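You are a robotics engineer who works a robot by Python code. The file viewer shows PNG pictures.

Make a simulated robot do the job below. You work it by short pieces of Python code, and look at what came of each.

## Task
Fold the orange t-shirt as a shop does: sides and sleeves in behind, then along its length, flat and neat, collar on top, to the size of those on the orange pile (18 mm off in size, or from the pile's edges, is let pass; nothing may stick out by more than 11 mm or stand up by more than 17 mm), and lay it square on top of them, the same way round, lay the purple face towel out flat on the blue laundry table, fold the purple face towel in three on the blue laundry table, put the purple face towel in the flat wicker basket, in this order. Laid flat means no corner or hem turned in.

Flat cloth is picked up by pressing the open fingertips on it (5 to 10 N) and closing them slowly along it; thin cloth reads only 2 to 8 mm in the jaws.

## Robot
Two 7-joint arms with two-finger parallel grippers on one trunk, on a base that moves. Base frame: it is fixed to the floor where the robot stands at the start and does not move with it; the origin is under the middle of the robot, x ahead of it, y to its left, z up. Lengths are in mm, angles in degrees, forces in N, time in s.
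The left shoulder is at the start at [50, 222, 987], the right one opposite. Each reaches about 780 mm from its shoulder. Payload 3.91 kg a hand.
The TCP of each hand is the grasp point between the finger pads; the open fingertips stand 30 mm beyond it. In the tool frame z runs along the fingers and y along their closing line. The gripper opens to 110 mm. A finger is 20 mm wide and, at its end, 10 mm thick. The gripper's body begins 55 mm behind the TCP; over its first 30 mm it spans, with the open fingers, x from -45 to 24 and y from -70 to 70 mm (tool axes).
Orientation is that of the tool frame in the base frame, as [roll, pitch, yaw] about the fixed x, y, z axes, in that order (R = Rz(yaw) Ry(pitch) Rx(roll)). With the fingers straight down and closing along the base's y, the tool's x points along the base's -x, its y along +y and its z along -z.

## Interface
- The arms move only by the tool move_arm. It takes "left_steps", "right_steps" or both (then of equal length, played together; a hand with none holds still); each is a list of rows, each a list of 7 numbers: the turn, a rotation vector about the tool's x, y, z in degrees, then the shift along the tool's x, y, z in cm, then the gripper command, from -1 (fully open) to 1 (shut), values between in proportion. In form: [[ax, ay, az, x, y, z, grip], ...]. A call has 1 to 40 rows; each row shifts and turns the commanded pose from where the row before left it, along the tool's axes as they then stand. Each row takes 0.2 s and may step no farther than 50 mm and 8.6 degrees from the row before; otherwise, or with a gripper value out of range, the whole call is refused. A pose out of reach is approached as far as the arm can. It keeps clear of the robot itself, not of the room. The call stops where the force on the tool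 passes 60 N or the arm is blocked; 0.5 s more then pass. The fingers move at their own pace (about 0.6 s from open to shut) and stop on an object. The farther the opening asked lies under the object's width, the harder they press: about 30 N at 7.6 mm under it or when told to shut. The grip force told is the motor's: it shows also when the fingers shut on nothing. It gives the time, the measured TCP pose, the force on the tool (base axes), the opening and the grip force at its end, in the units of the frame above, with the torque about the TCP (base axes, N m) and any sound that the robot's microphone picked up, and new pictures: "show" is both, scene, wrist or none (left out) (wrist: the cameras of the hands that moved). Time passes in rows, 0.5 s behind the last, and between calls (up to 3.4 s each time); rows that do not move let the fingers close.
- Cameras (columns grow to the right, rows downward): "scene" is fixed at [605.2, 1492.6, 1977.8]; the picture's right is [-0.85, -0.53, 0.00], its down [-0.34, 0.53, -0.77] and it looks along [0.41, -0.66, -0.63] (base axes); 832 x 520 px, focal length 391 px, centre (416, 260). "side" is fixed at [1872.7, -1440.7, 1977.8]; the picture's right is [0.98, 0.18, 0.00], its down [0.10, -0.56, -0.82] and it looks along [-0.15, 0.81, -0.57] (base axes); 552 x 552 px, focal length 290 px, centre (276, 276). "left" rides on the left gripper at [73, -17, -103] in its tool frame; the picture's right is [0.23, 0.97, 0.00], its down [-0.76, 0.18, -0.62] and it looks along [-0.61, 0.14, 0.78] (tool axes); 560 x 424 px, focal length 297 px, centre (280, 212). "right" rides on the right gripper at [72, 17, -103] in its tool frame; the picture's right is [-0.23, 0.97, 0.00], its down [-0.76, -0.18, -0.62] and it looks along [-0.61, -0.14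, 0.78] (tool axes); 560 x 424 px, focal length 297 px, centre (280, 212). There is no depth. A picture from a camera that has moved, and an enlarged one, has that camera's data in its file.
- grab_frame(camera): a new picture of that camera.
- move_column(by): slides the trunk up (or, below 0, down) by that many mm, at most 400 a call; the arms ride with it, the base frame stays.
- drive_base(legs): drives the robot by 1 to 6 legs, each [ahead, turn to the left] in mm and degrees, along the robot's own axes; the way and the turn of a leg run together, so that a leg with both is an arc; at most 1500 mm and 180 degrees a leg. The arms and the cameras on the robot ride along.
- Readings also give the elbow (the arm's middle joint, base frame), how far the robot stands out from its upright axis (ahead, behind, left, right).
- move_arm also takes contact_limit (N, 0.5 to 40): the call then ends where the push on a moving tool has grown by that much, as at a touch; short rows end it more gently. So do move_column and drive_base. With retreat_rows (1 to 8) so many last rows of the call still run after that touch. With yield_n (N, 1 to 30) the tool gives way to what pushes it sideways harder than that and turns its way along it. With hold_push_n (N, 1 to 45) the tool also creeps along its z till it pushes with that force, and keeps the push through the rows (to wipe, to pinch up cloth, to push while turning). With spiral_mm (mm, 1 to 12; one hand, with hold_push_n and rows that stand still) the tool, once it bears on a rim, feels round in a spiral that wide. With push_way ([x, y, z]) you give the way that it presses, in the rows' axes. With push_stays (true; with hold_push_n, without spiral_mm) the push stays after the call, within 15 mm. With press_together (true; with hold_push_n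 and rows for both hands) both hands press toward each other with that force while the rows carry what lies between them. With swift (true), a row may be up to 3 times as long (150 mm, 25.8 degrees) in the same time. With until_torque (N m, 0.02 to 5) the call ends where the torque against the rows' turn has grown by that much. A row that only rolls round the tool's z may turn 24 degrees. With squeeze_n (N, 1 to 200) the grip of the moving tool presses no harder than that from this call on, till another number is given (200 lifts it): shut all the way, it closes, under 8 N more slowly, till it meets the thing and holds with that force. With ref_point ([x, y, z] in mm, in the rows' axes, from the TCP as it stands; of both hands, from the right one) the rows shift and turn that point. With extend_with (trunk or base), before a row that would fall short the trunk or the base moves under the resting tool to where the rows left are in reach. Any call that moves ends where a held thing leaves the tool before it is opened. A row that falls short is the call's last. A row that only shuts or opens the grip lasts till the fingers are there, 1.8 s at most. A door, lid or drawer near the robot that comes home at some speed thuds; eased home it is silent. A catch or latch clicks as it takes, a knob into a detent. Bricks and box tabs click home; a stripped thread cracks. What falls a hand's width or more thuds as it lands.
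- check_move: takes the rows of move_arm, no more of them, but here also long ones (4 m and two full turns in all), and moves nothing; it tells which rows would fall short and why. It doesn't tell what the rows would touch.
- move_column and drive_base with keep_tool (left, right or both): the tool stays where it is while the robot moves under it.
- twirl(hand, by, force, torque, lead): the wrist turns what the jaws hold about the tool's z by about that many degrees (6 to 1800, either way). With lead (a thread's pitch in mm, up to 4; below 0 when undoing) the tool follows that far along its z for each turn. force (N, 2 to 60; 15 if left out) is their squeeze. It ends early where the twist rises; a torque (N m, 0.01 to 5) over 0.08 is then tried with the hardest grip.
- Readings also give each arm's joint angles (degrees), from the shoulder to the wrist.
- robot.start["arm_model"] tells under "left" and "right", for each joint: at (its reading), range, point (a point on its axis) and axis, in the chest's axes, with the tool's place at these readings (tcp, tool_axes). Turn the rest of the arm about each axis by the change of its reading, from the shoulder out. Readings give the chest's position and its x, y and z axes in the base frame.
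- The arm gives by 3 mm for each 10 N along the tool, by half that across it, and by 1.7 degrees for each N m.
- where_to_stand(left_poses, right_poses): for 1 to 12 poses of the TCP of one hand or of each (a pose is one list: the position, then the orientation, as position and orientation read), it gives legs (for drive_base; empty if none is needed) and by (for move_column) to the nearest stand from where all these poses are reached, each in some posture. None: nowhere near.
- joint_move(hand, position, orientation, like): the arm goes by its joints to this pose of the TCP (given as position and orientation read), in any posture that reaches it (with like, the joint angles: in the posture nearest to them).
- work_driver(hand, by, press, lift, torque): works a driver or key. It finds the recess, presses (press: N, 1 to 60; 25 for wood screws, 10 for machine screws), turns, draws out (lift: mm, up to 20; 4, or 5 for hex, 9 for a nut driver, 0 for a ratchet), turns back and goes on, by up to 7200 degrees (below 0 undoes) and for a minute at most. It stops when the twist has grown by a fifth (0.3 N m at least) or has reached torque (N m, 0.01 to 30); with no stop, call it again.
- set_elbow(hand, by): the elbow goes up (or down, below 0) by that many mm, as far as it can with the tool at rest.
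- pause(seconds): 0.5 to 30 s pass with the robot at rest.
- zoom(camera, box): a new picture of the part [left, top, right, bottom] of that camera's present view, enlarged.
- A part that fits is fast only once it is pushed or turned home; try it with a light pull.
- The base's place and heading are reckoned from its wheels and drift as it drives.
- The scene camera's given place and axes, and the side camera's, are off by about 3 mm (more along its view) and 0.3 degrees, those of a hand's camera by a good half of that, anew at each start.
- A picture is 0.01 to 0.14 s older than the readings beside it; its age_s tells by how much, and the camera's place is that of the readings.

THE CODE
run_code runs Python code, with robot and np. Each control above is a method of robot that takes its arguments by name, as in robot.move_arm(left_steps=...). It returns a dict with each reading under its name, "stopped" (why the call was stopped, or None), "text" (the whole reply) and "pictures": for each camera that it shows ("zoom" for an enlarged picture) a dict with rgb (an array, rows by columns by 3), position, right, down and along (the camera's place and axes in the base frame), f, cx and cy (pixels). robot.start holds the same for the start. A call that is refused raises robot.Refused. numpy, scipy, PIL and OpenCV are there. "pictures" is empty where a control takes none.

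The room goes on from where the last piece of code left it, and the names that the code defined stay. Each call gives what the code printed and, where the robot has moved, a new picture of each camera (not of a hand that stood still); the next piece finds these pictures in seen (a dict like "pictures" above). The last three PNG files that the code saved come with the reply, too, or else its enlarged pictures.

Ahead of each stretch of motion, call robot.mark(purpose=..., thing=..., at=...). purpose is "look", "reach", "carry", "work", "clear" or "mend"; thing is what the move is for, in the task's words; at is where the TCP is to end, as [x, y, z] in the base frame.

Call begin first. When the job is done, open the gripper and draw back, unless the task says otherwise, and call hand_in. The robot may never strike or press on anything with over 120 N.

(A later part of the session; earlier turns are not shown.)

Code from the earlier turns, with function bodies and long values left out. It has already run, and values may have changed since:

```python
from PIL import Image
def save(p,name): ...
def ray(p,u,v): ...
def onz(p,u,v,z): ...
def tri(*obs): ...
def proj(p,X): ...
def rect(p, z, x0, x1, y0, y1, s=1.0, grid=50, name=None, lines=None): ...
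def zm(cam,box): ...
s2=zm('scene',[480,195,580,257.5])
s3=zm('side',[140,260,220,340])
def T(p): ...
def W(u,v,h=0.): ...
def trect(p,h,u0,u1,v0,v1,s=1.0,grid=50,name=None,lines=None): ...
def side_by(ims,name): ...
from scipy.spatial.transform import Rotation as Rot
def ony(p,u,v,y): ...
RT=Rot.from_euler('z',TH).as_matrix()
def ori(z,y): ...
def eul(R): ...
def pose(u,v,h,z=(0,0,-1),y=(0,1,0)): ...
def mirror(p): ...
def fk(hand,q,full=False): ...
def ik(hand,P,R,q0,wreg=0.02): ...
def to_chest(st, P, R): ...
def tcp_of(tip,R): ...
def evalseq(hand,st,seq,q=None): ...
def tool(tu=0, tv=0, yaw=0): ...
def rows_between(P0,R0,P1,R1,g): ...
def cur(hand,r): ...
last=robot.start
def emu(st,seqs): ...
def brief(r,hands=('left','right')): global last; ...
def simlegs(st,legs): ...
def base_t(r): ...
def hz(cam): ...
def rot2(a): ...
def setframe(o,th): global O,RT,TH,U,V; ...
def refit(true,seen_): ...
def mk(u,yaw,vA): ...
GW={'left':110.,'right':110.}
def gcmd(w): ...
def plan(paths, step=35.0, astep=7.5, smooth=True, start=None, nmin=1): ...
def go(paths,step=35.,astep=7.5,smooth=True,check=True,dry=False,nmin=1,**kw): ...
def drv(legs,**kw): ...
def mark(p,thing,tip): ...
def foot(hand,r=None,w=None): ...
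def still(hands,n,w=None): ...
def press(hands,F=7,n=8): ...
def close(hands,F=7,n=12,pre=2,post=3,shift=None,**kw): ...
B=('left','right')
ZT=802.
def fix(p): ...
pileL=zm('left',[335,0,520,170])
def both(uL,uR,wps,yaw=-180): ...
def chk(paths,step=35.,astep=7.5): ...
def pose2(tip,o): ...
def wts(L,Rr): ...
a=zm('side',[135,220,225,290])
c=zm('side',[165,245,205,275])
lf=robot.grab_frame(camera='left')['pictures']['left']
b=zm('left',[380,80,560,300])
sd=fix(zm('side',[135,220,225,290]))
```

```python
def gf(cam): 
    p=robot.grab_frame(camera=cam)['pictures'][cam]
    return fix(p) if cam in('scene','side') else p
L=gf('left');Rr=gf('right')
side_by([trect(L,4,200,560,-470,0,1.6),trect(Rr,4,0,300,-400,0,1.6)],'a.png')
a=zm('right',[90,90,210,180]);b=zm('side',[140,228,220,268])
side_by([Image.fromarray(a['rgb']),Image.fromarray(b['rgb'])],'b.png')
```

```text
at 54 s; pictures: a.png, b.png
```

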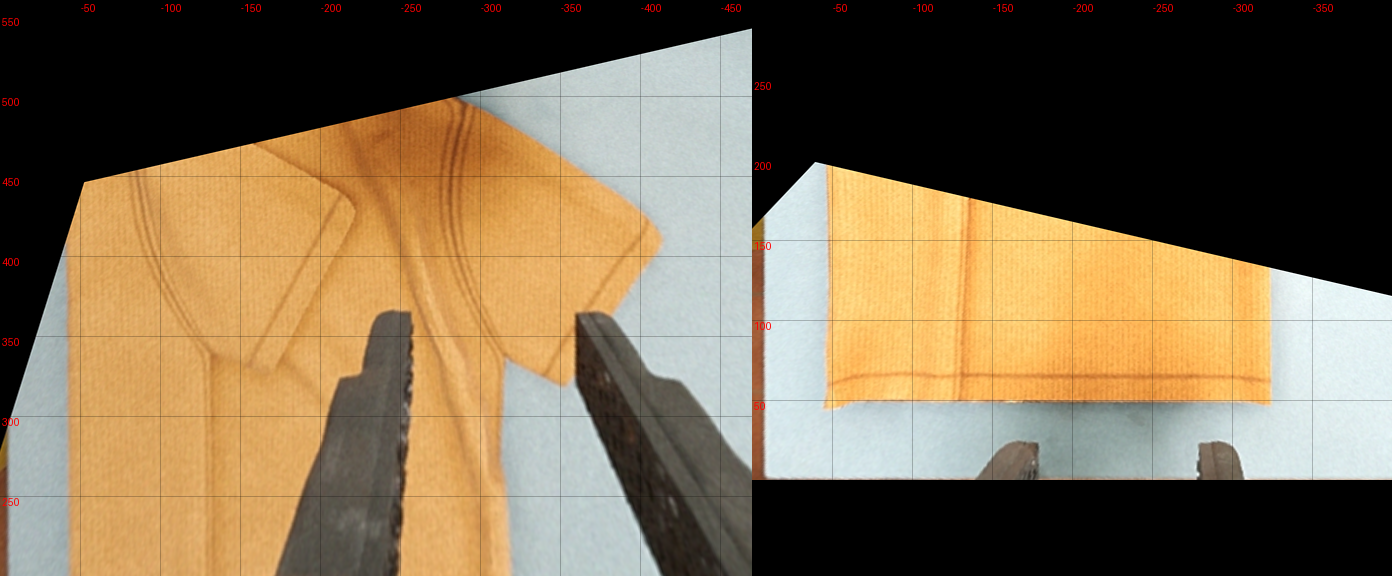

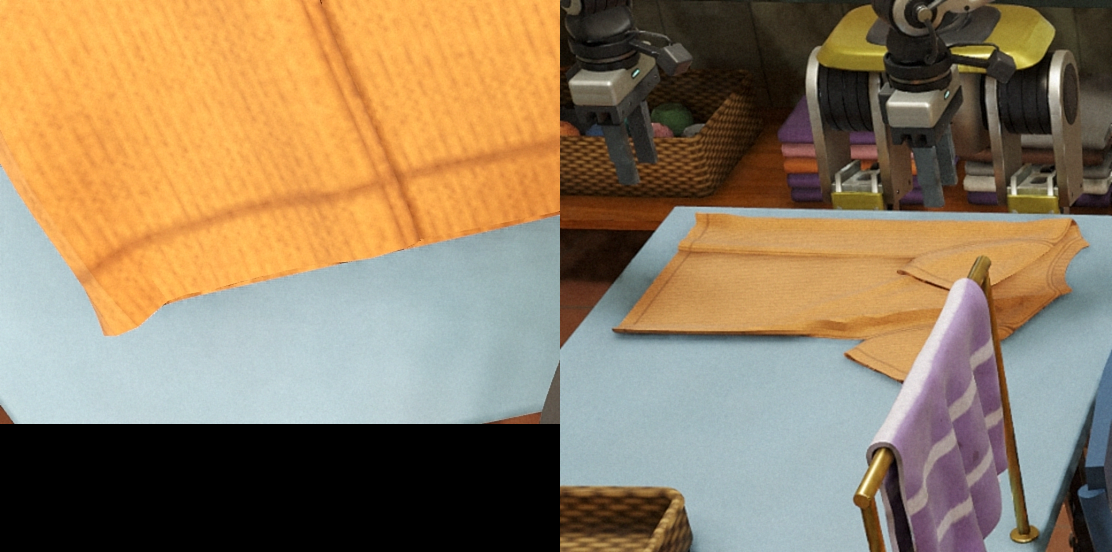

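```python
s2f=fix(s2);s3f=fix(s3)
side_by([trect(pileL,34,310,620,-1020,-730,1.7),trect(s2f,34,310,620,-1020,-730,1.7),trect(s3f,34,310,620,-1020,-730,1.7)],'a.png')
for n,a_,b_,c_ in [('tipL',(157,375),(549,371),(140,244)),('tipR',(258,376),(566,272),(104,329)),('head',(336,211),(323,231),(274,301))]:
    print(n,[T(x[0]).tolist()+x[1] for x in (tri((pileL,*a_),(s3f,*c_)),tri((s2f,*b_),(s3f,*c_)))])
print('bottom corner',T(onz(pileL,91,335,ZT+2)),T(onz(s2f,490,458,ZT+2)))
```

```text
tipL [[339.8, -823.0, 30.8, 1.7, 1.7], [339.4, -821.7, 29.2, 1.2, 1.2]]
tipR [[346.6, -933.5, 25.4, 2.5, 2.5], [347.8, -935.3, 26.1, 2.0, 2.0]]
head [[491.0, -906.3, 37.2, 0.7, 0.7], [491.7, -905.6, 36.5, 0.2, 0.2]]
bottom corner [ 354.5 -764.9    2. ] [ 356.5 -760.9    2. ]
at 54 s; pictures: a.png
```

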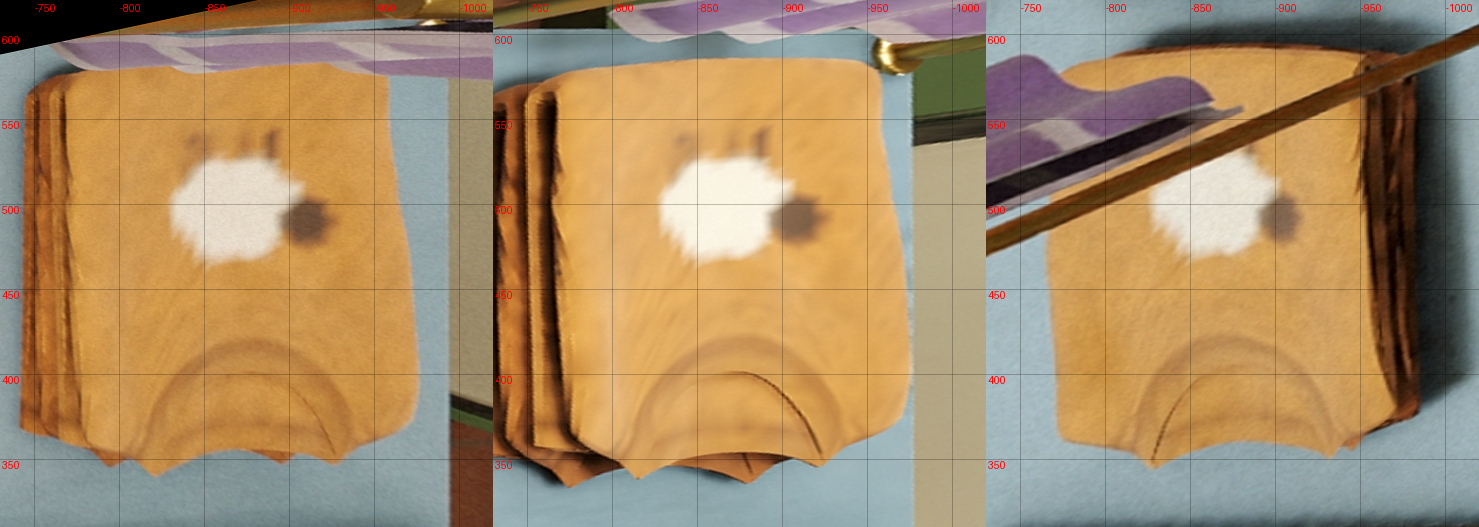

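```python
r=robot.move_column(by=-95);brief(r,())
r=go(dict(left=[((402,-390,35),(0,0,-180),44),((399,-398,9),(0,0,-180),44)],right=[((65,-308,35),(0,0,-180),40),((62,-313,9),(0,0,-180),40)]),step=25)
L=gf('left');Rr=gf('right')
side_by([trect(L,3,330,480,-470,-300,3,lines=foot('left'),grid=10*5),trect(Rr,3,0,150,-400,-230,3,lines=foot('right'))],'a.png')
```

```text
t 56.1 stopped None base [731.3, 816.7, -80.2] chest [728.2, 819.9, 1141.5]
t 58.0 stopped None base [731.3, 816.7, -80.2] chest [728.3, 819.7, 1141.5]
  left tip [ 399.  -398.7    8.2] z [-0.01 -0.   -1.  ] y [ 0.01 -1.    0.  ] F [0.9, -0.3, -0.9] w 42.8 gf 0.1 q [80, -2, -99, 18, 95, -78, -70]
  right tip [  61.3 -313.1    8.2] z [-0.  0. -1.] y [ 0. -1. -0.] F [-0.2, -1.3, -1.1] w 39.4 gf 0.1 q [71, 37, -80, 75, -104, 85, -52]
at 58 s; pictures: scene, right, left, side, a.png
```

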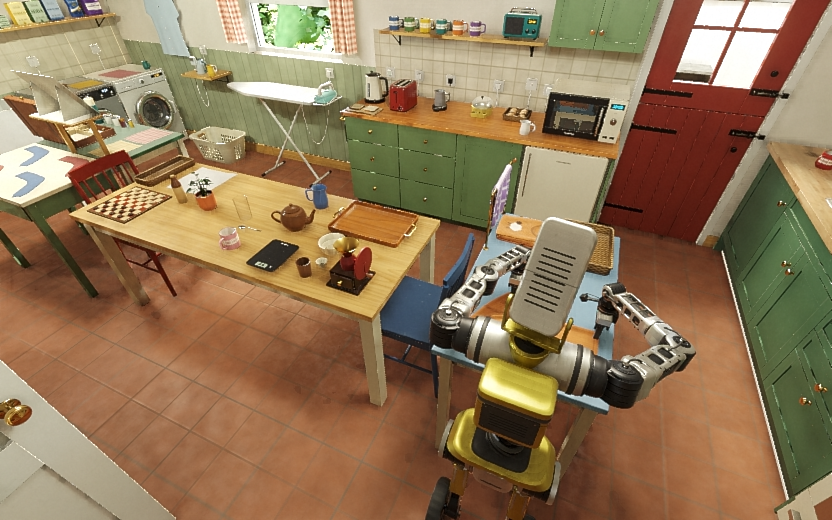

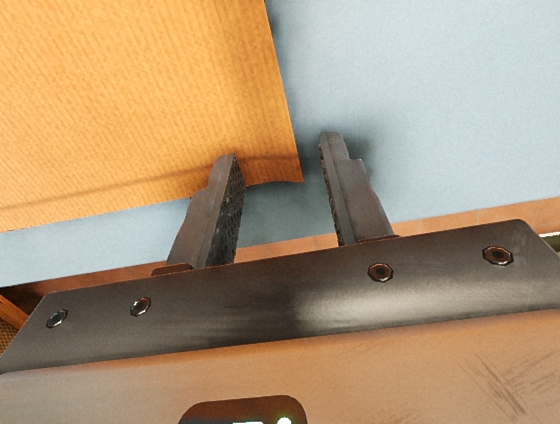

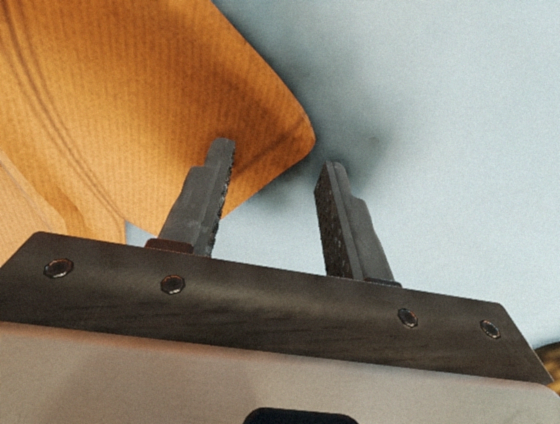

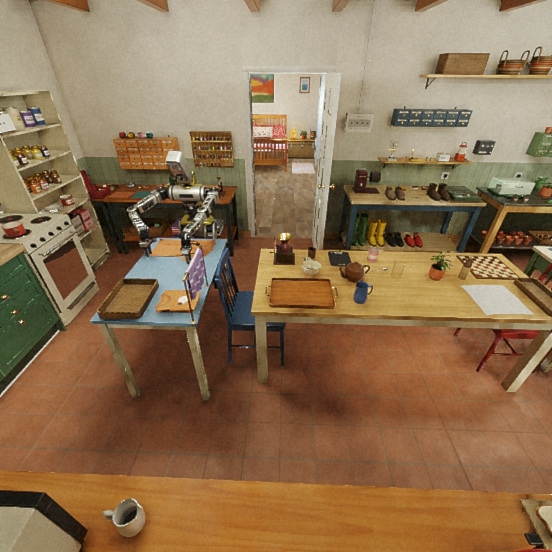

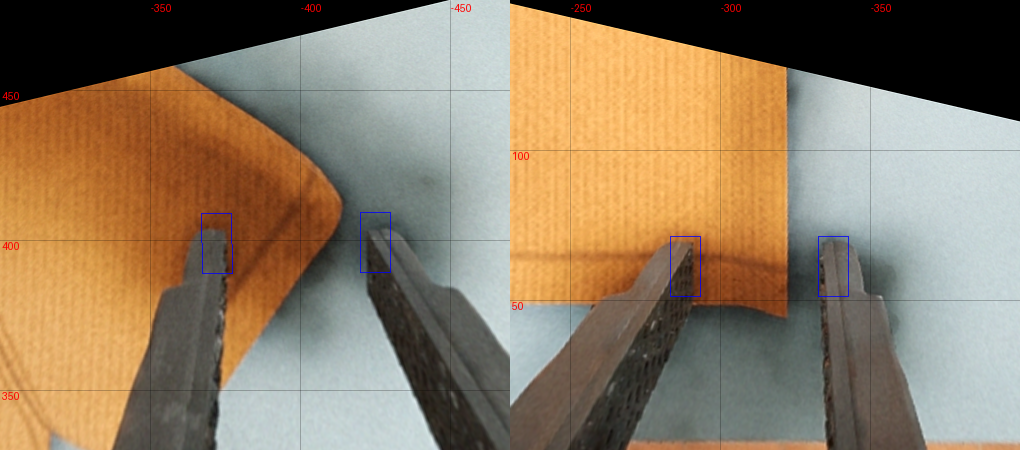

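```python
r=go(dict(left=[((407,-398.5,5),(0,0,-180),44)],right=[((62,-313,5),(0,0,-180),40)]),step=10)
def close(hands,F=7,n=10,pre=5,shift=None,wend=7,**kw):
    rows={}
    for h in hands:
        ws=np.linspace(GW[h],wend,n+1)[1:];dy=0 if not shift else shift.get(h,0)/10/n
        rows[h+'_steps']=[[0,0,0,0,0,0,gcmd(GW[h])]]*pre+[[0,0,0,0,dy,0,gcmd(w)] for w in ws]+[[0,0,0,0,0,0,1.]]*2
        GW[h]=0.
    r=robot.move_arm(**rows,hold_push_n=F,**kw);brief(r,hands)
    if r['stopped']: r=robot.move_arm(**still(hands,2,0));brief(r,hands)
    return r
r=close(B,7,shift=dict(left=-19,right=-17))
def tips(name='a.png'):
    a=zm('left',[170,60,410,242]);b=zm('right',[170,60,410,242])
    side_by([Image.fromarray(a['rgb']),Image.fromarray(b['rgb'])],name)
tips()
```

```text
t 58.9 stopped None base [731.3, 816.6, -80.2] chest [728.4, 819.8, 1141.5]
  left tip [ 407.5 -398.4    4.8] z [ 0. -0. -1.] y [-0. -1.  0.] F [-0.6, -1.2, -0.8] w 42.8 gf 0.1 q [80, -1, -99, 20, 95, -78, -70]
  right tip [  62.2 -312.6    5.1] z [ 0.  0. -1.] y [ 0. -1. -0.] F [0.7, -0.6, -1.3] w 39.4 gf 0.1 q [70, 37, -80, 75, -104, 84, -52]
t 67.2 stopped None base [731.3, 816.6, -80.2] chest [728.2, 820.8, 1141.6]
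  left tip [ 4.069e+02 -3.799e+02  1.000e-01] z [-0.   -0.01 -1.  ] y [-0.   -1.    0.01] F [-0.3, -1.4, 6.1] w 2.6 gf 30.3 q [80, 8, -99, 38, 92, -76, -60]
  right tip [  63.  -296.4    0.6] z [-0.   -0.01 -1.  ] y [-0.01 -1.    0.01] F [-0.5, -4.0, 7.4] w 4.0 gf 4.8 q [69, 39, -80, 80, -106, 83, -49]
at 67 s; pictures: scene, right, left, side, a.png
```

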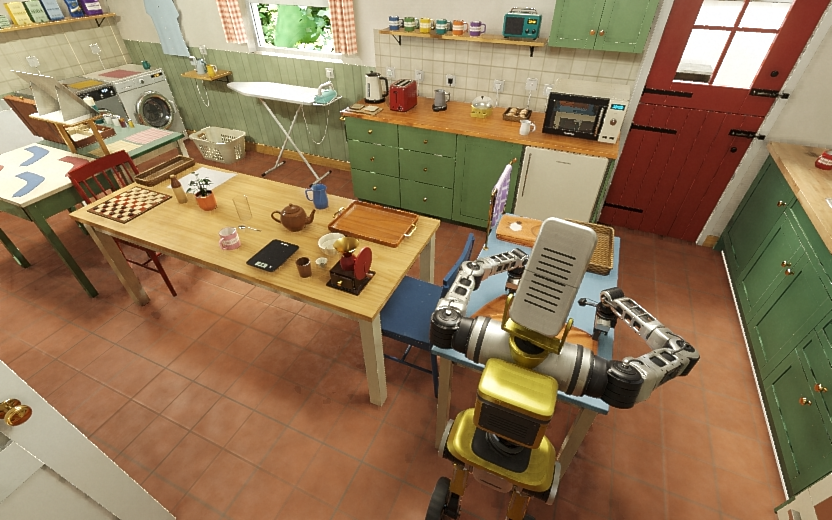

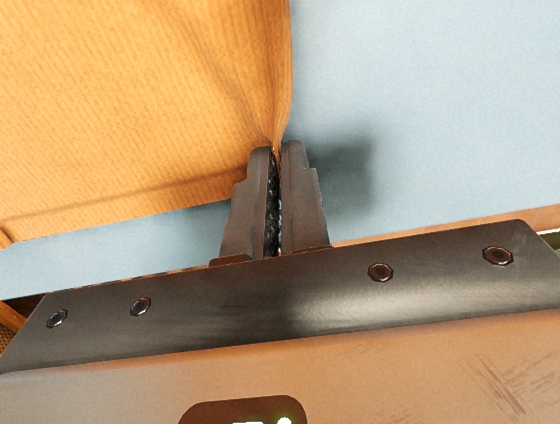

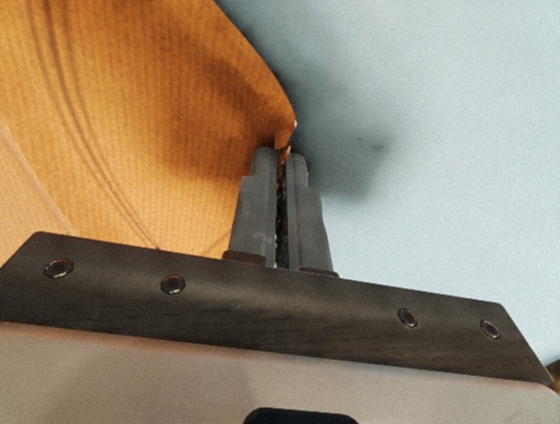

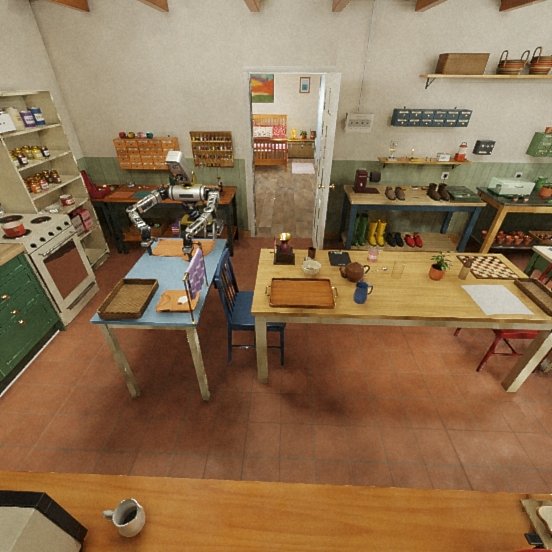

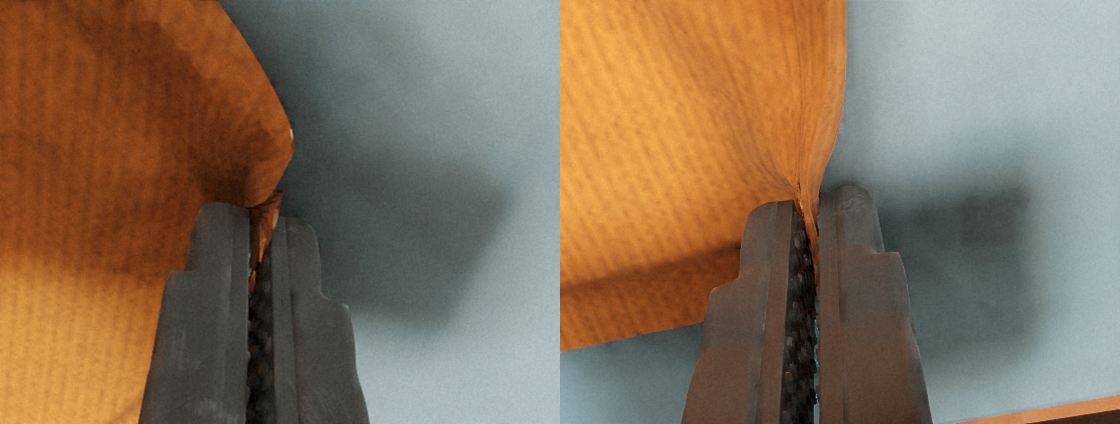

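```python
mark('work','orange t-shirt',(407,-108,16))
def arc(u,v0,v1,hmax,h0,h1,t1,yaw=-180,n=8):
    wp=[]
    for k in range(1,n+1):
        a=np.pi*k/n;s=(1-np.cos(a))/2
        wp.append(((u,v0+(v1-v0)*s,h0+(h1-h0)*k/n+hmax*np.sin(a)),(0,t1*k/n,yaw),0))
    return wp
r=robot.move_arm(**still(B,1,0));brief(r)
path=dict(left=arc(407,-380,-110,98,0,17,-22),right=arc(62.5,-296,-193,42,0,10,-22))
r=go(path,step=18)
sd=zm('side',[140,228,220,268]);save(sd,'b.png')
L=gf('left');Rr=gf('right')
side_by([trect(L,6,250,560,-350,0,1.6),trect(Rr,6,0,200,-350,0,1.6),trect(fix(sd),6,0,600,-350,0,1.0)],'a.png')
```

```text
t 67.5 stopped None base [731.3, 816.6, -80.2] chest [728.2, 820.8, 1141.6]
  left tip [ 4.069e+02 -3.799e+02  1.000e-01] z [-0.   -0.01 -1.  ] y [-0.   -1.    0.01] F [-0.3, -1.5, 6.0] w 2.6 gf 30.1 q [80, 8, -99, 38, 92, -76, -60]
  right tip [  63.  -296.4    0.6] z [-0.   -0.01 -1.  ] y [-0.01 -1.    0.01] F [-0.5, -4.1, 7.2] w 4.0 gf 5.2 q [69, 39, -80, 80, -106, 83, -49]
t 72.2 stopped None base [731.3, 816.6, -80.2] chest [728.3, 819.8, 1141.3]
  left tip [ 406.7 -109.    13.4] z [ 0.01 -0.37 -0.93] y [-0.   -0.93  0.37] F [-0.3, -1.7, 0.9] w 2.6 gf 30.3 q [83, 38, -115, 137, 43, -81, 18]
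  right tip [  61.9 -192.1    6.3] z [ 0.   -0.37 -0.93] y [ 0.   -0.93  0.37] F [-0.2, -3.1, 1.3] w 3.6 gf 3.5 q [60, 62, -84, 126, -134, 73, -20]
at 72 s; pictures: scene, right, left, side, b.png, a.png
```

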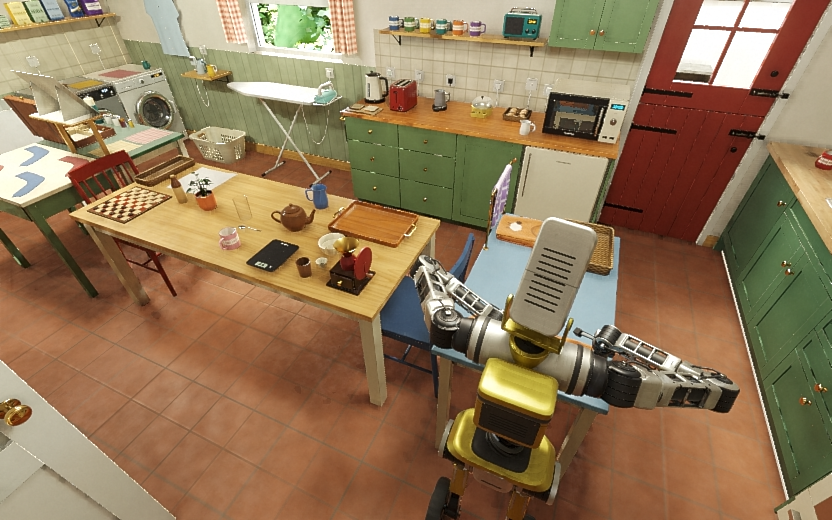

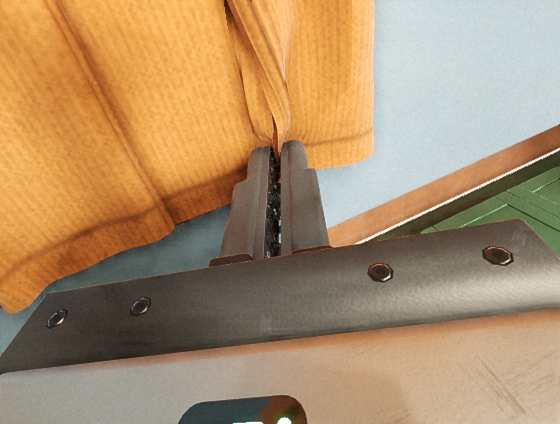

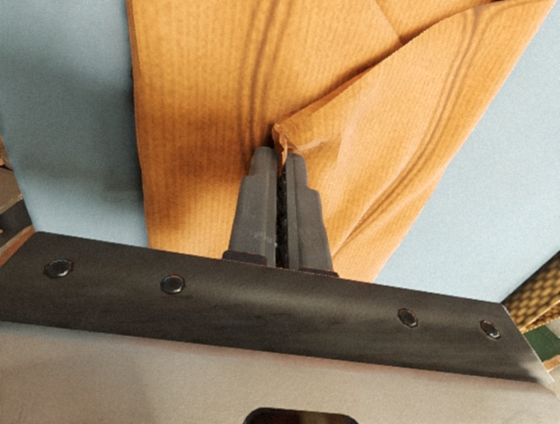

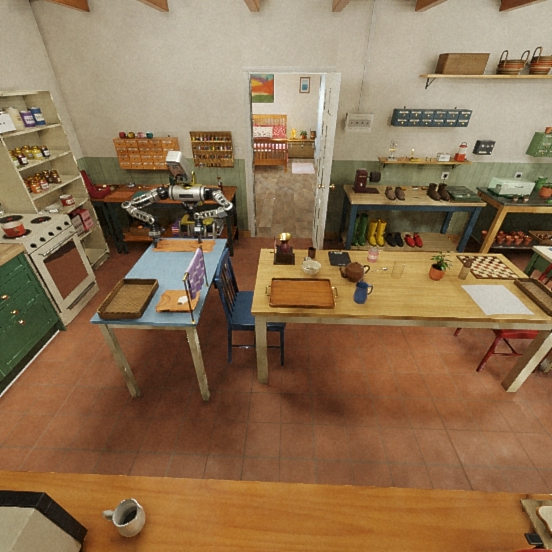

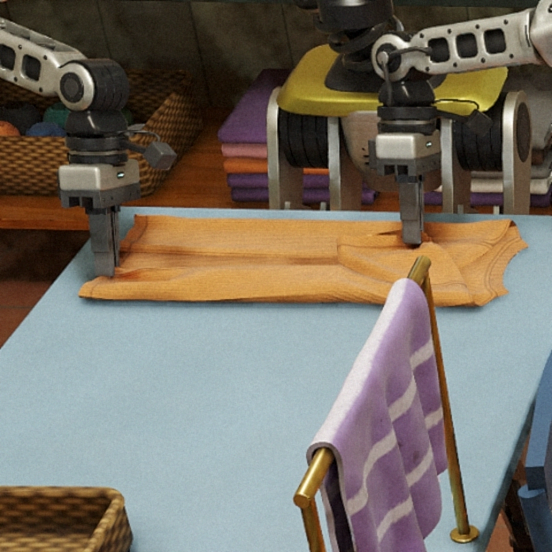

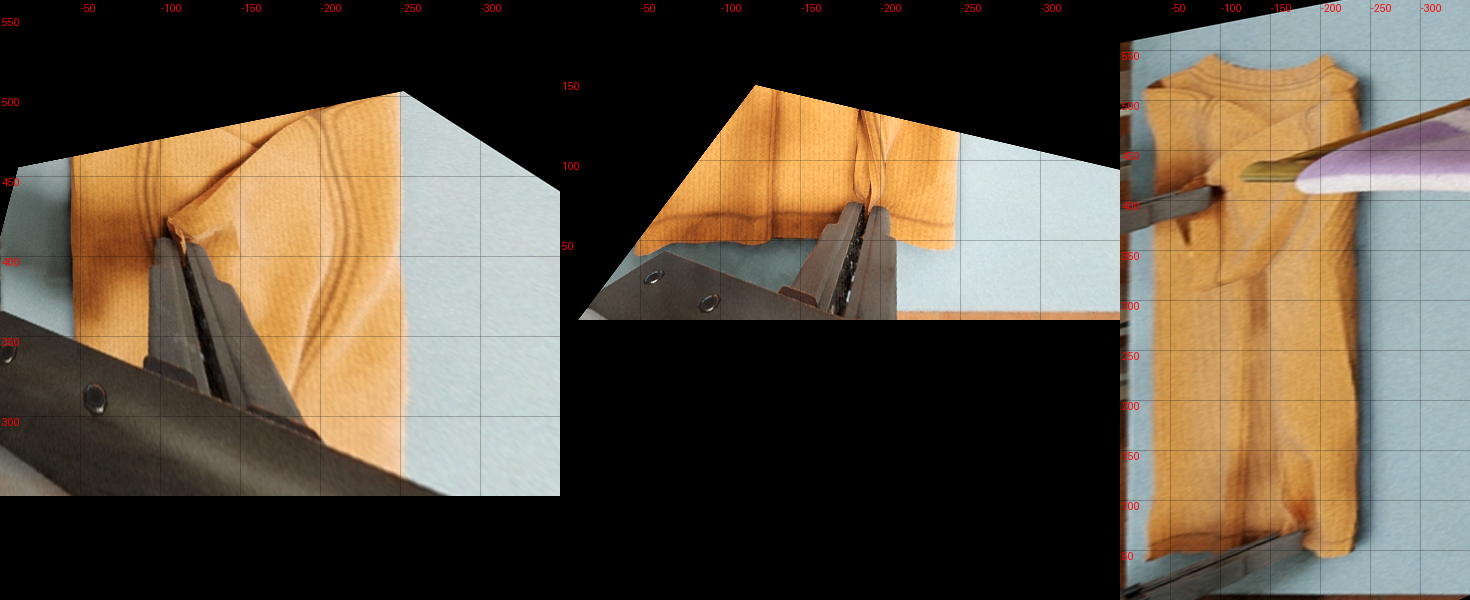

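```python
r=go(dict(left=[((407,-102,17),(0,-22,-180),0)],right=[((62,-185,10),(0,-22,-180),0)]),step=4)
mark('clear','orange t-shirt',(407,-100,90))
path=dict(left=[((407,-101,19),(0,-22,-180),22),((407,-88,40),(0,-18,-180),32),((407,-100,75),(0,0,-180),36),((430,-170,150),(0,0,-180),40)],
          right=[((62,-184,13),(0,-22,-180),22),((62,-168,35),(0,-20,-180),32),((62,-165,75),(0,0,-180),36),((100,-170,150),(0,0,-180),40)])
r=go(path,step=16,astep=6)
sd=zm('side',[140,228,220,268]);save(sd,'b.png')
L=gf('left');Rr=gf('right')
side_by([trect(L,8,200,560,-350,0,1.6),trect(Rr,6,0,240,-350,0,1.6),trect(fix(sd),6,0,600,-350,0,1.0)],'a.png')
```

```text
t 73.2 stopped None base [731.3, 816.6, -80.2] chest [728.3, 819.7, 1141.2]
  left tip [ 407.2 -102.    17. ] z [ 0.   -0.37 -0.93] y [ 0.   -0.93  0.37] F [0.8, -1.8, -0.7] w 2.6 gf 30.0 q [83, 38, -115, 139, 42, -82, 19]
  right tip [  61.3 -185.6    9.2] z [ 0.   -0.37 -0.93] y [ 0.   -0.93  0.37] F [0.5, -2.9, 0.3] w 3.6 gf 3.8 q [59, 63, -84, 128, -135, 73, -19]
t 76.5 stopped None base [731.3, 816.6, -80.2] chest [728.3, 819.8, 1141.0]
  left tip [ 430.6 -169.5  150.2] z [-0.   -0.01 -1.  ] y [ 0.   -1.    0.01] F [0.3, -1.1, -1.2] w 40.6 gf 0.1 q [100, 43, -96, 116, 97, -88, -18]
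  right tip [ 100.7 -169.7  150.4] z [-0. -0. -1.] y [-0. -1.  0.] F [-1.0, -0.1, -2.4] w 40.4 gf 0.1 q [80, 50, -72, 118, -91, 102, -22]
at 77 s; pictures: scene, right, left, side, b.png, a.png
```

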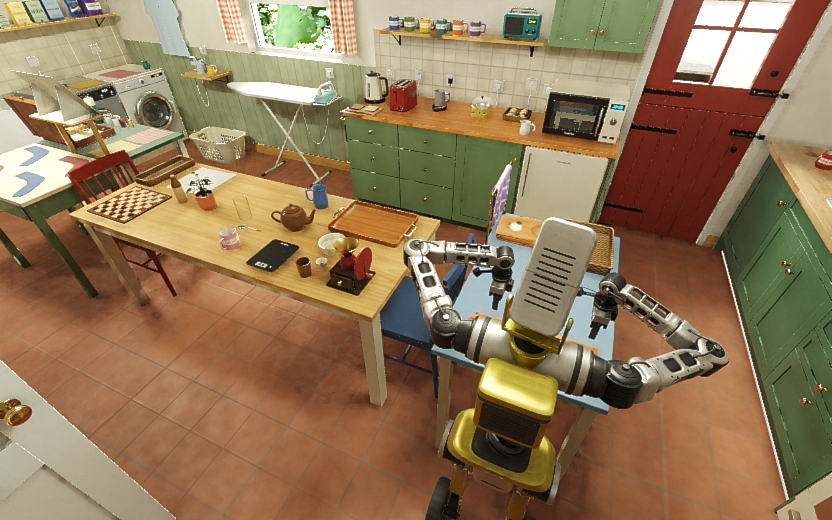

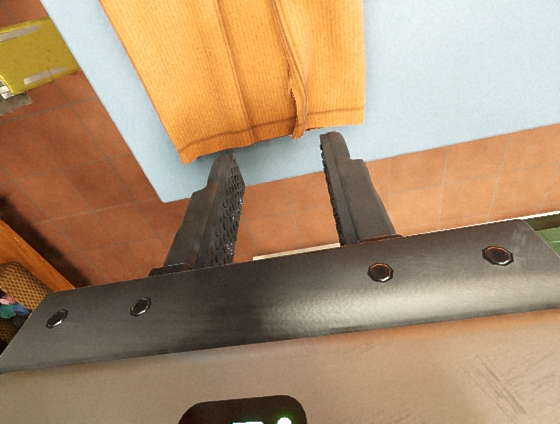

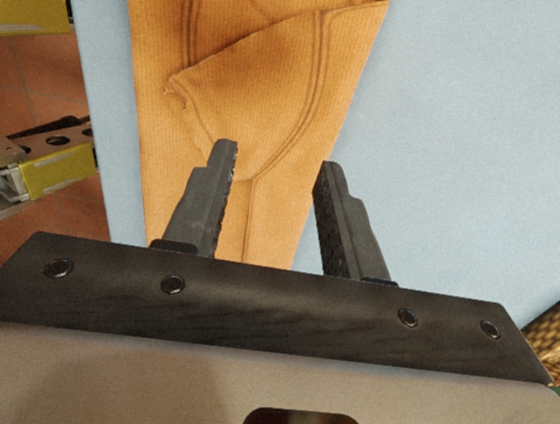

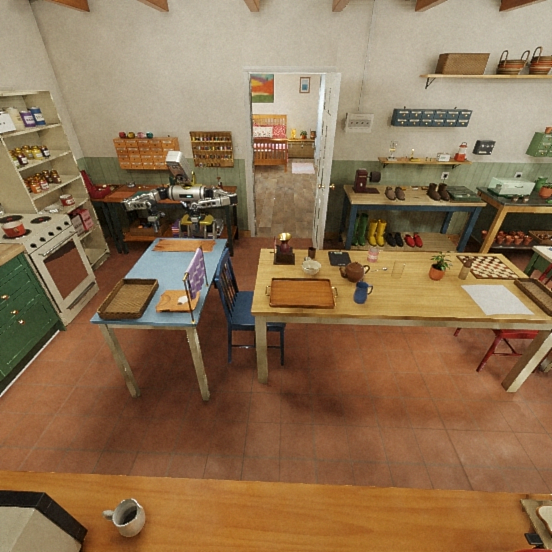

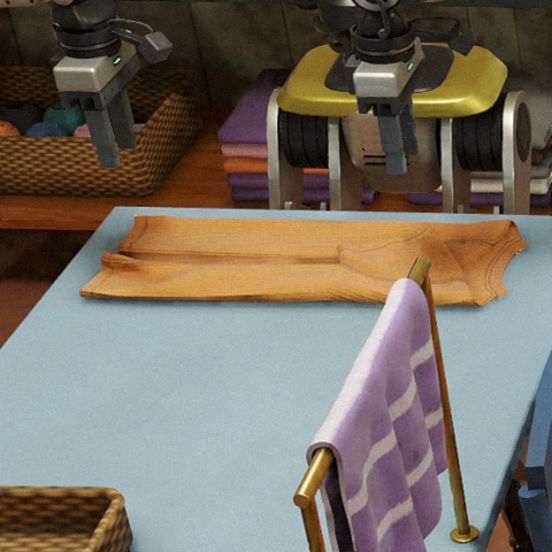

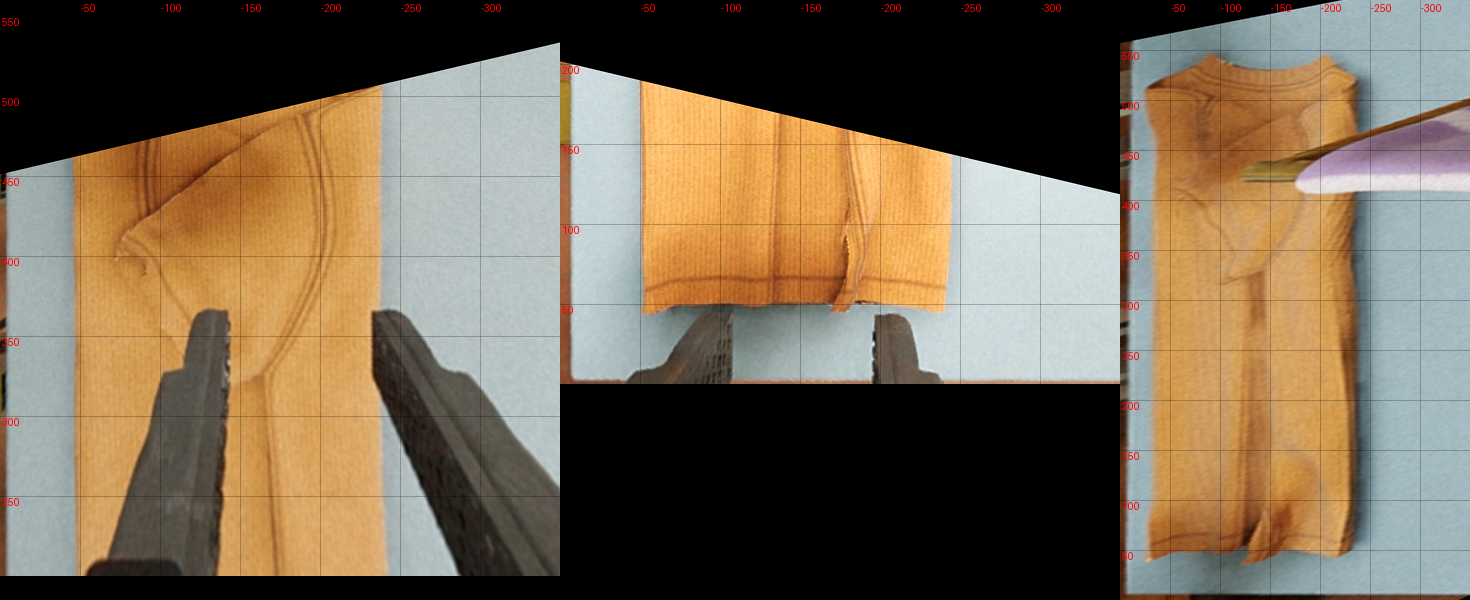

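```python
a=zm('right',[230,20,380,150]);b=zm('side',[148,238,178,258]);c=zm('left',[140,40,260,130])
side_by([Image.fromarray(a['rgb']),Image.fromarray(b['rgb'])],'a.png');save(c,'b.png')
d=zm('scene',[540,350,620,400]);save(d,'c.png')
```

```text
at 77 s; pictures: a.png, b.png, c.png
```

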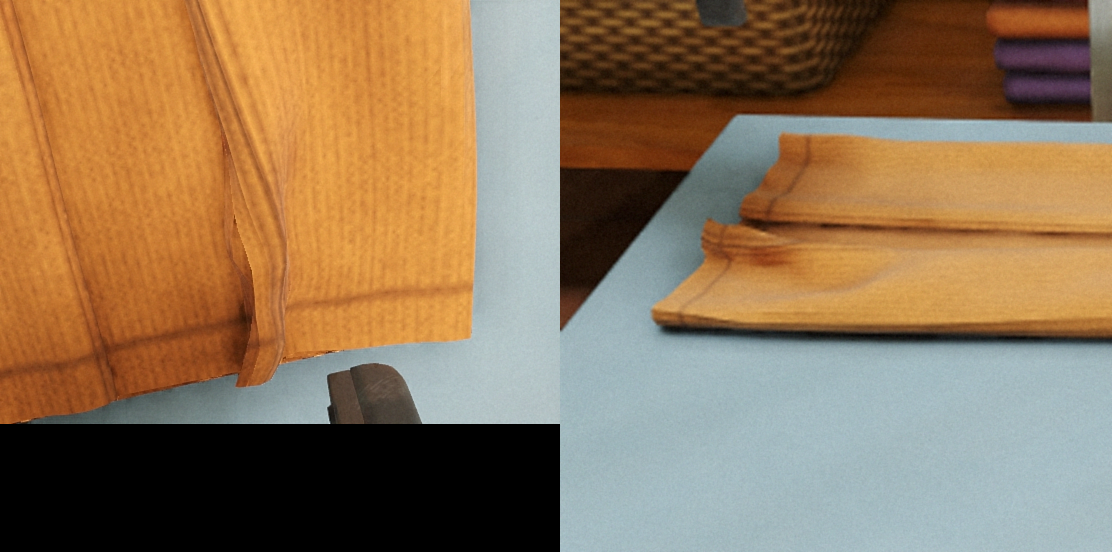

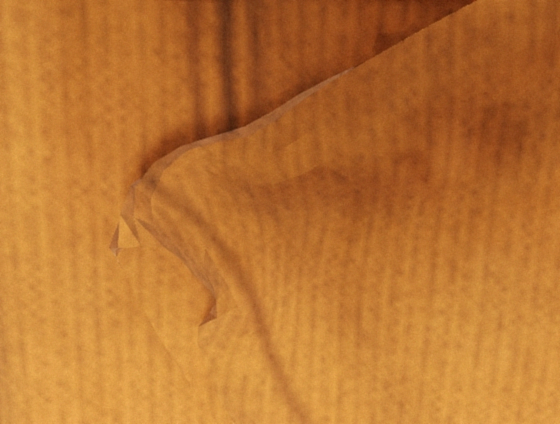

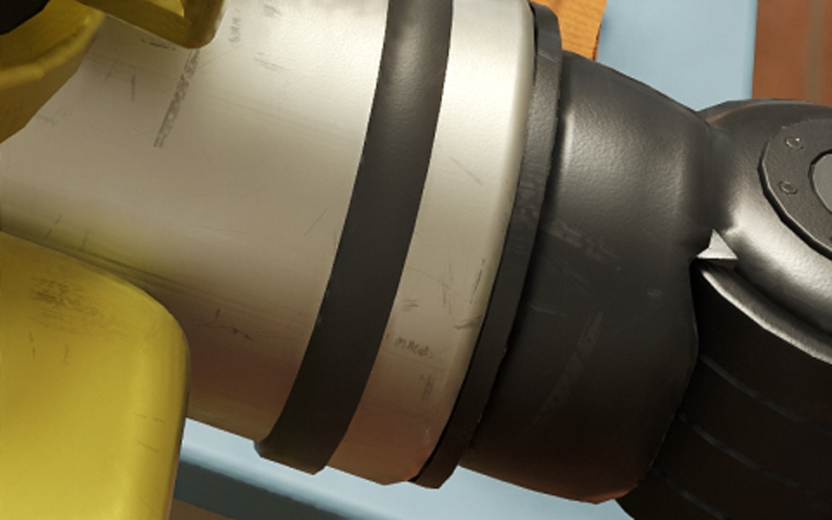

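```python
print(T(tri((a,237,386),(fix(b),149,219))[0]),T(tri((a,471,338),(fix(b),93,312))[0]))
mark('mend','orange t-shirt',(60,-160,8))
r=go(dict(right=[((66,-205,50),(0,0,-180),2),((60,-203,13),(0,0,-180),2)]),step=30)
r=go(dict(right=[((60,-185,10),(0,0,-180),2),((60,-163,7),(0,0,-180),2)]),step=7)
r=press(('right',),5,4)
r=go(dict(right=[((62,-163,35),(0,0,-180),2),((95,-160,120),(0,0,-180),30)]),step=30)
a=zm('right',[200,0,400,170]);b=zm('side',[148,238,178,258])
side_by([Image.fromarray(a['rgb']),Image.fromarray(b['rgb'])],'a.png')
```

```text
[  59.4 -170.9   32.8] [  51.7 -237.3   16.5]
t 78.0 stopped None base [731.3, 816.6, -80.2] chest [728.3, 819.7, 1141.0]
  right tip [  60.2 -203.2   12.2] z [-0.  0. -1.] y [-0. -1. -0.] F [-2.1, -1.1, -0.7] w 0.0 gf 23.6 q [65, 53, -79, 107, -107, 86, -36]
t 79.7 stopped None base [731.3, 816.6, -80.2] chest [728.2, 819.8, 1141.0]
  right tip [  59.4 -162.7    7.5] z [-0.  0. -1.] y [-0. -1.  0.] F [-0.8, -4.7, 0.1] w 0.0 gf 23.0 q [63, 57, -80, 116, -109, 85, -31]
t 80.9 stopped None base [731.3, 816.7, -80.2] chest [728.3, 820.0, 1141.0]
  right tip [  59.5 -163.3    2.9] z [-0.  0. -1.] y [-0. -1.  0.] F [-0.5, -2.3, 4.8] w 0.0 gf 23.7 q [62, 57, -80, 116, -110, 84, -31]
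t 82.4 stopped None base [731.3, 816.6, -80.2] chest [728.2, 819.7, 1140.9]
  right tip [  94.6 -159.4  119.2] z [ 0.01  0.   -1.  ] y [ 0. -1.  0.] F [-2.8, -2.0, -0.2] w 29.8 gf 0.1 q [74, 52, -72, 121, -95, 100, -23]
at 82 s; pictures: scene, right, side, a.png
```

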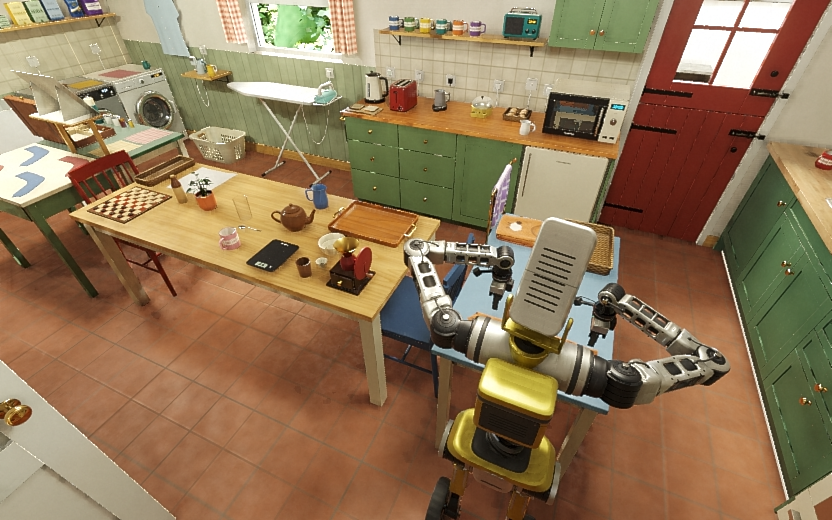

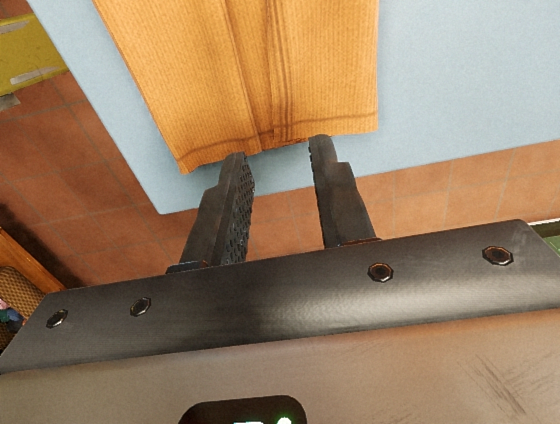

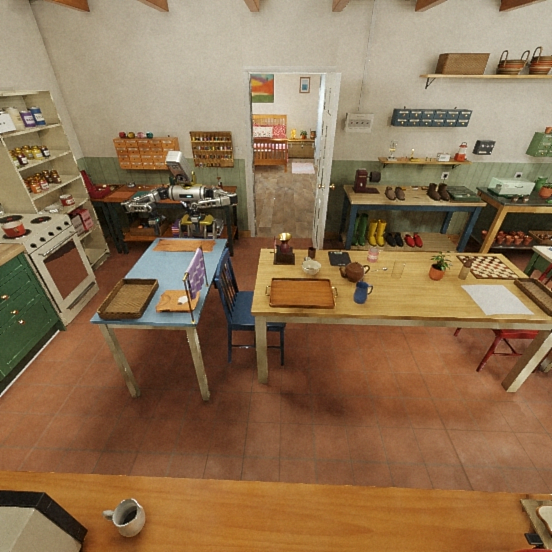

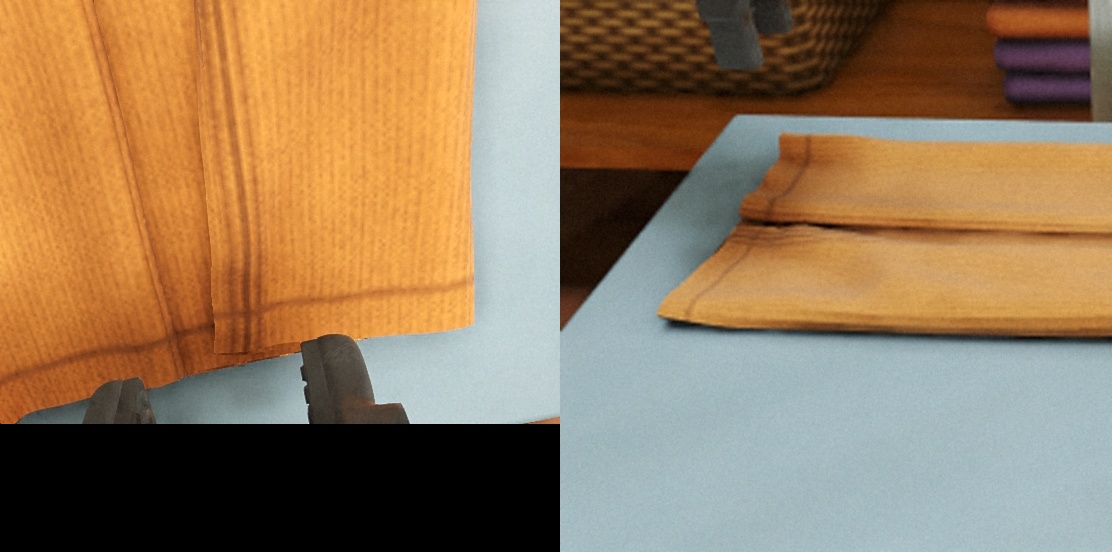

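```python
def tool2(tu=0,splay=0,yaw=0):
    # splay about u first (fingers toward +v if >0), then the lean toward +u
    R0=np.diag([-1.,1,-1])
    return RT@Rot.from_euler('y',-tu,degrees=True).as_matrix()@Rot.from_euler('x',splay,degrees=True).as_matrix()@Rot.from_euler('z',yaw,degrees=True).as_matrix()@R0
def emu2(items,yawR,sp,dv):
    kw={}
    for hand,sg,yaw in(('left',1,-90),('right',-1,yawR)):
        P,R=cur(hand,last);rows=[]
        its=items
        for k,(st,(u,vc,h),tu) in enumerate(its):
            yy=yaw
            if k==0 and hand=='right' and yawR==90: yy=-180
            Rw=tool2(tu,-sg*sp,yy);Pc,Rc=to_chest(st,tcp_of((u,vc+sg*(dv+(60 if k==0 else 0)),h),Rw),Rw)
            A=np.array(last['chest axes']).T
            P1=A@Pc+np.array(last['chest position']);R1=A@Rc
            rows.append(rows_between(P,R,P1,R1,0.3));P,R=P1,R1
        kw[hand+'_steps']=rows
    return robot.check_move(**kw)['text']
F1=(-300,-143,0,155);F2=(-460,-143,0,155);F3=(-174,-867,0,155)
seq=[(F1,(80,-143,120),0),(F1,(55,-143,60),0),(F1,(55,-143,0),0),(F1,(-45,-143,260),10),(F1,(100,-143,170),-10),(F1,(180,-143,20),-25),(F1,(150,-143,120),0),
     (F2,(-20,-143,100),45),(F2,(-60,-143,5),90),(F2,(-5,-143,5),90),(F2,(60,-143,150),60),(F2,(100,-143,330),25),(F3,(320,-867,270),25),(F3,(530,-867,80),35)]
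for yawR,sp,dv in[(-90,8,68),(-90,0,75),(-90,14,60),(90,0,62),(90,8,60)]:
    try: print(yawR,sp,dv,emu2(seq,yawR,sp,dv))
    except Exception as e: print(e)
```

```text
-90 8 68 right hand would fall short: row 9, 10, 11 (row 9: joint 3, 5 at its end (1 is at the shoulder); short by 91.0 mm and 32.0 degrees; another posture of the arm reaches the last pose; with extend_with the robot looks for a place from which the rows are in reach)
-90 0 75 right hand would fall short: row 9, 10, 11 (row 9: joint 3, 5 at its end (1 is at the shoulder); short by 62.0 mm and 22.0 degrees; another posture of the arm reaches the last pose; with extend_with the robot looks for a place from which the rows are in reach)
-90 14 60 right hand would fall short: row 9, 10, 11 (row 9: joint 5 at its end (1 is at the shoulder); short by 114.0 mm and 40.0 degrees; another posture of the arm reaches the last pose; with extend_with the robot looks for a place from which the rows are in reach)
90 0 62 right hand would fall short: row 8, 9, 10, 11, 12 (row 8: joint 3, 7 at its end (1 is at the shoulder); short by 27.0 mm and 27.0 degrees; another posture of the arm reaches the last pose; with extend_with the robot looks for a place from which the rows are in reach)
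90 8 60 right hand would fall short: row 4, 5, 9, 10, 11 (row 4: joint 6, 7 at its end (1 is at the shoulder); short by 174.0 mm and 6.0 degrees; another posture of the arm reaches the last pose; with extend_with the robot looks for a place from which the rows are in reach)
at 82 s; pictures: scene, side
```

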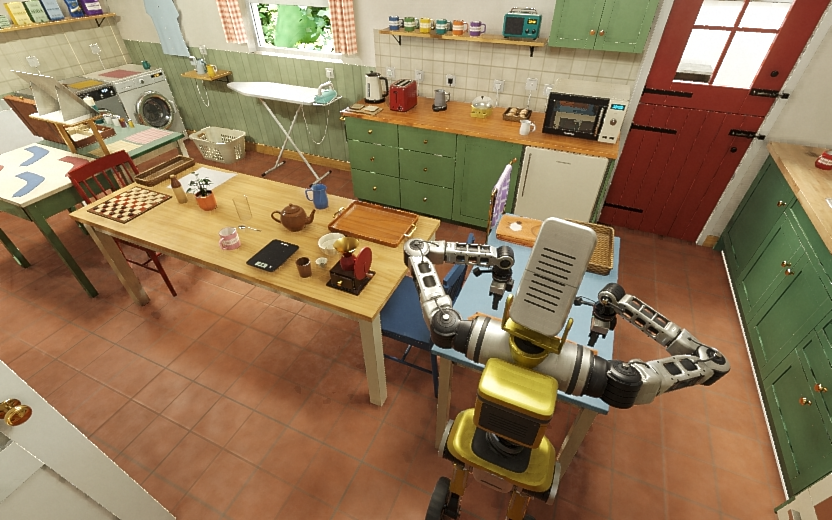

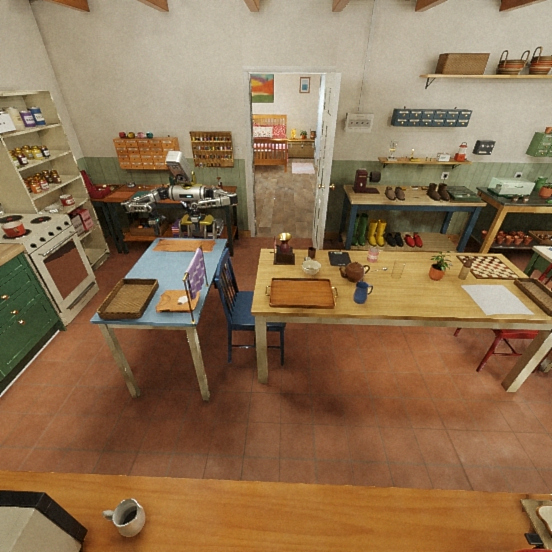

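```python
st=(287.0,213.5,-89.4)
legs=[[-925,179.4],[-356,0],[0,-90]]
simlegs(st,legs)
mark('reach','orange t-shirt',(55,-143,0))
drv(legs);brief(last)
```

```text
-304 210 90.0
-304 -146 90.0
-304 -146 0.0
t 95.8 stopped None base [163.0, 375.2, 5.5] chest [162.0, 369.9, 1141.0]
table base [-344.4 -134.4   -3.7] ['cut short: leg 1']
t 95.8 stopped None base [163.0, 375.2, 5.5] chest [162.0, 369.9, 1141.0]
  left tip [ 47.3 -22.8 150.2] z [ 0.01 -0.   -1.  ] y [ 1.   -0.08  0.01] F [1.3, -0.3, -0.3] w 40.6 gf 0.1 q [100, 43, -96, 116, 97, -88, -18]
  right tip [  12.6 -356.3  118.4] z [ 0.  0. -1.] y [ 1.   -0.07  0.  ] F [1.1, -1.4, -0.6] w 29.8 gf 0.0 q [74, 52, -72, 121, -95, 100, -23]
at 96 s; pictures: scene, right, left, side
```

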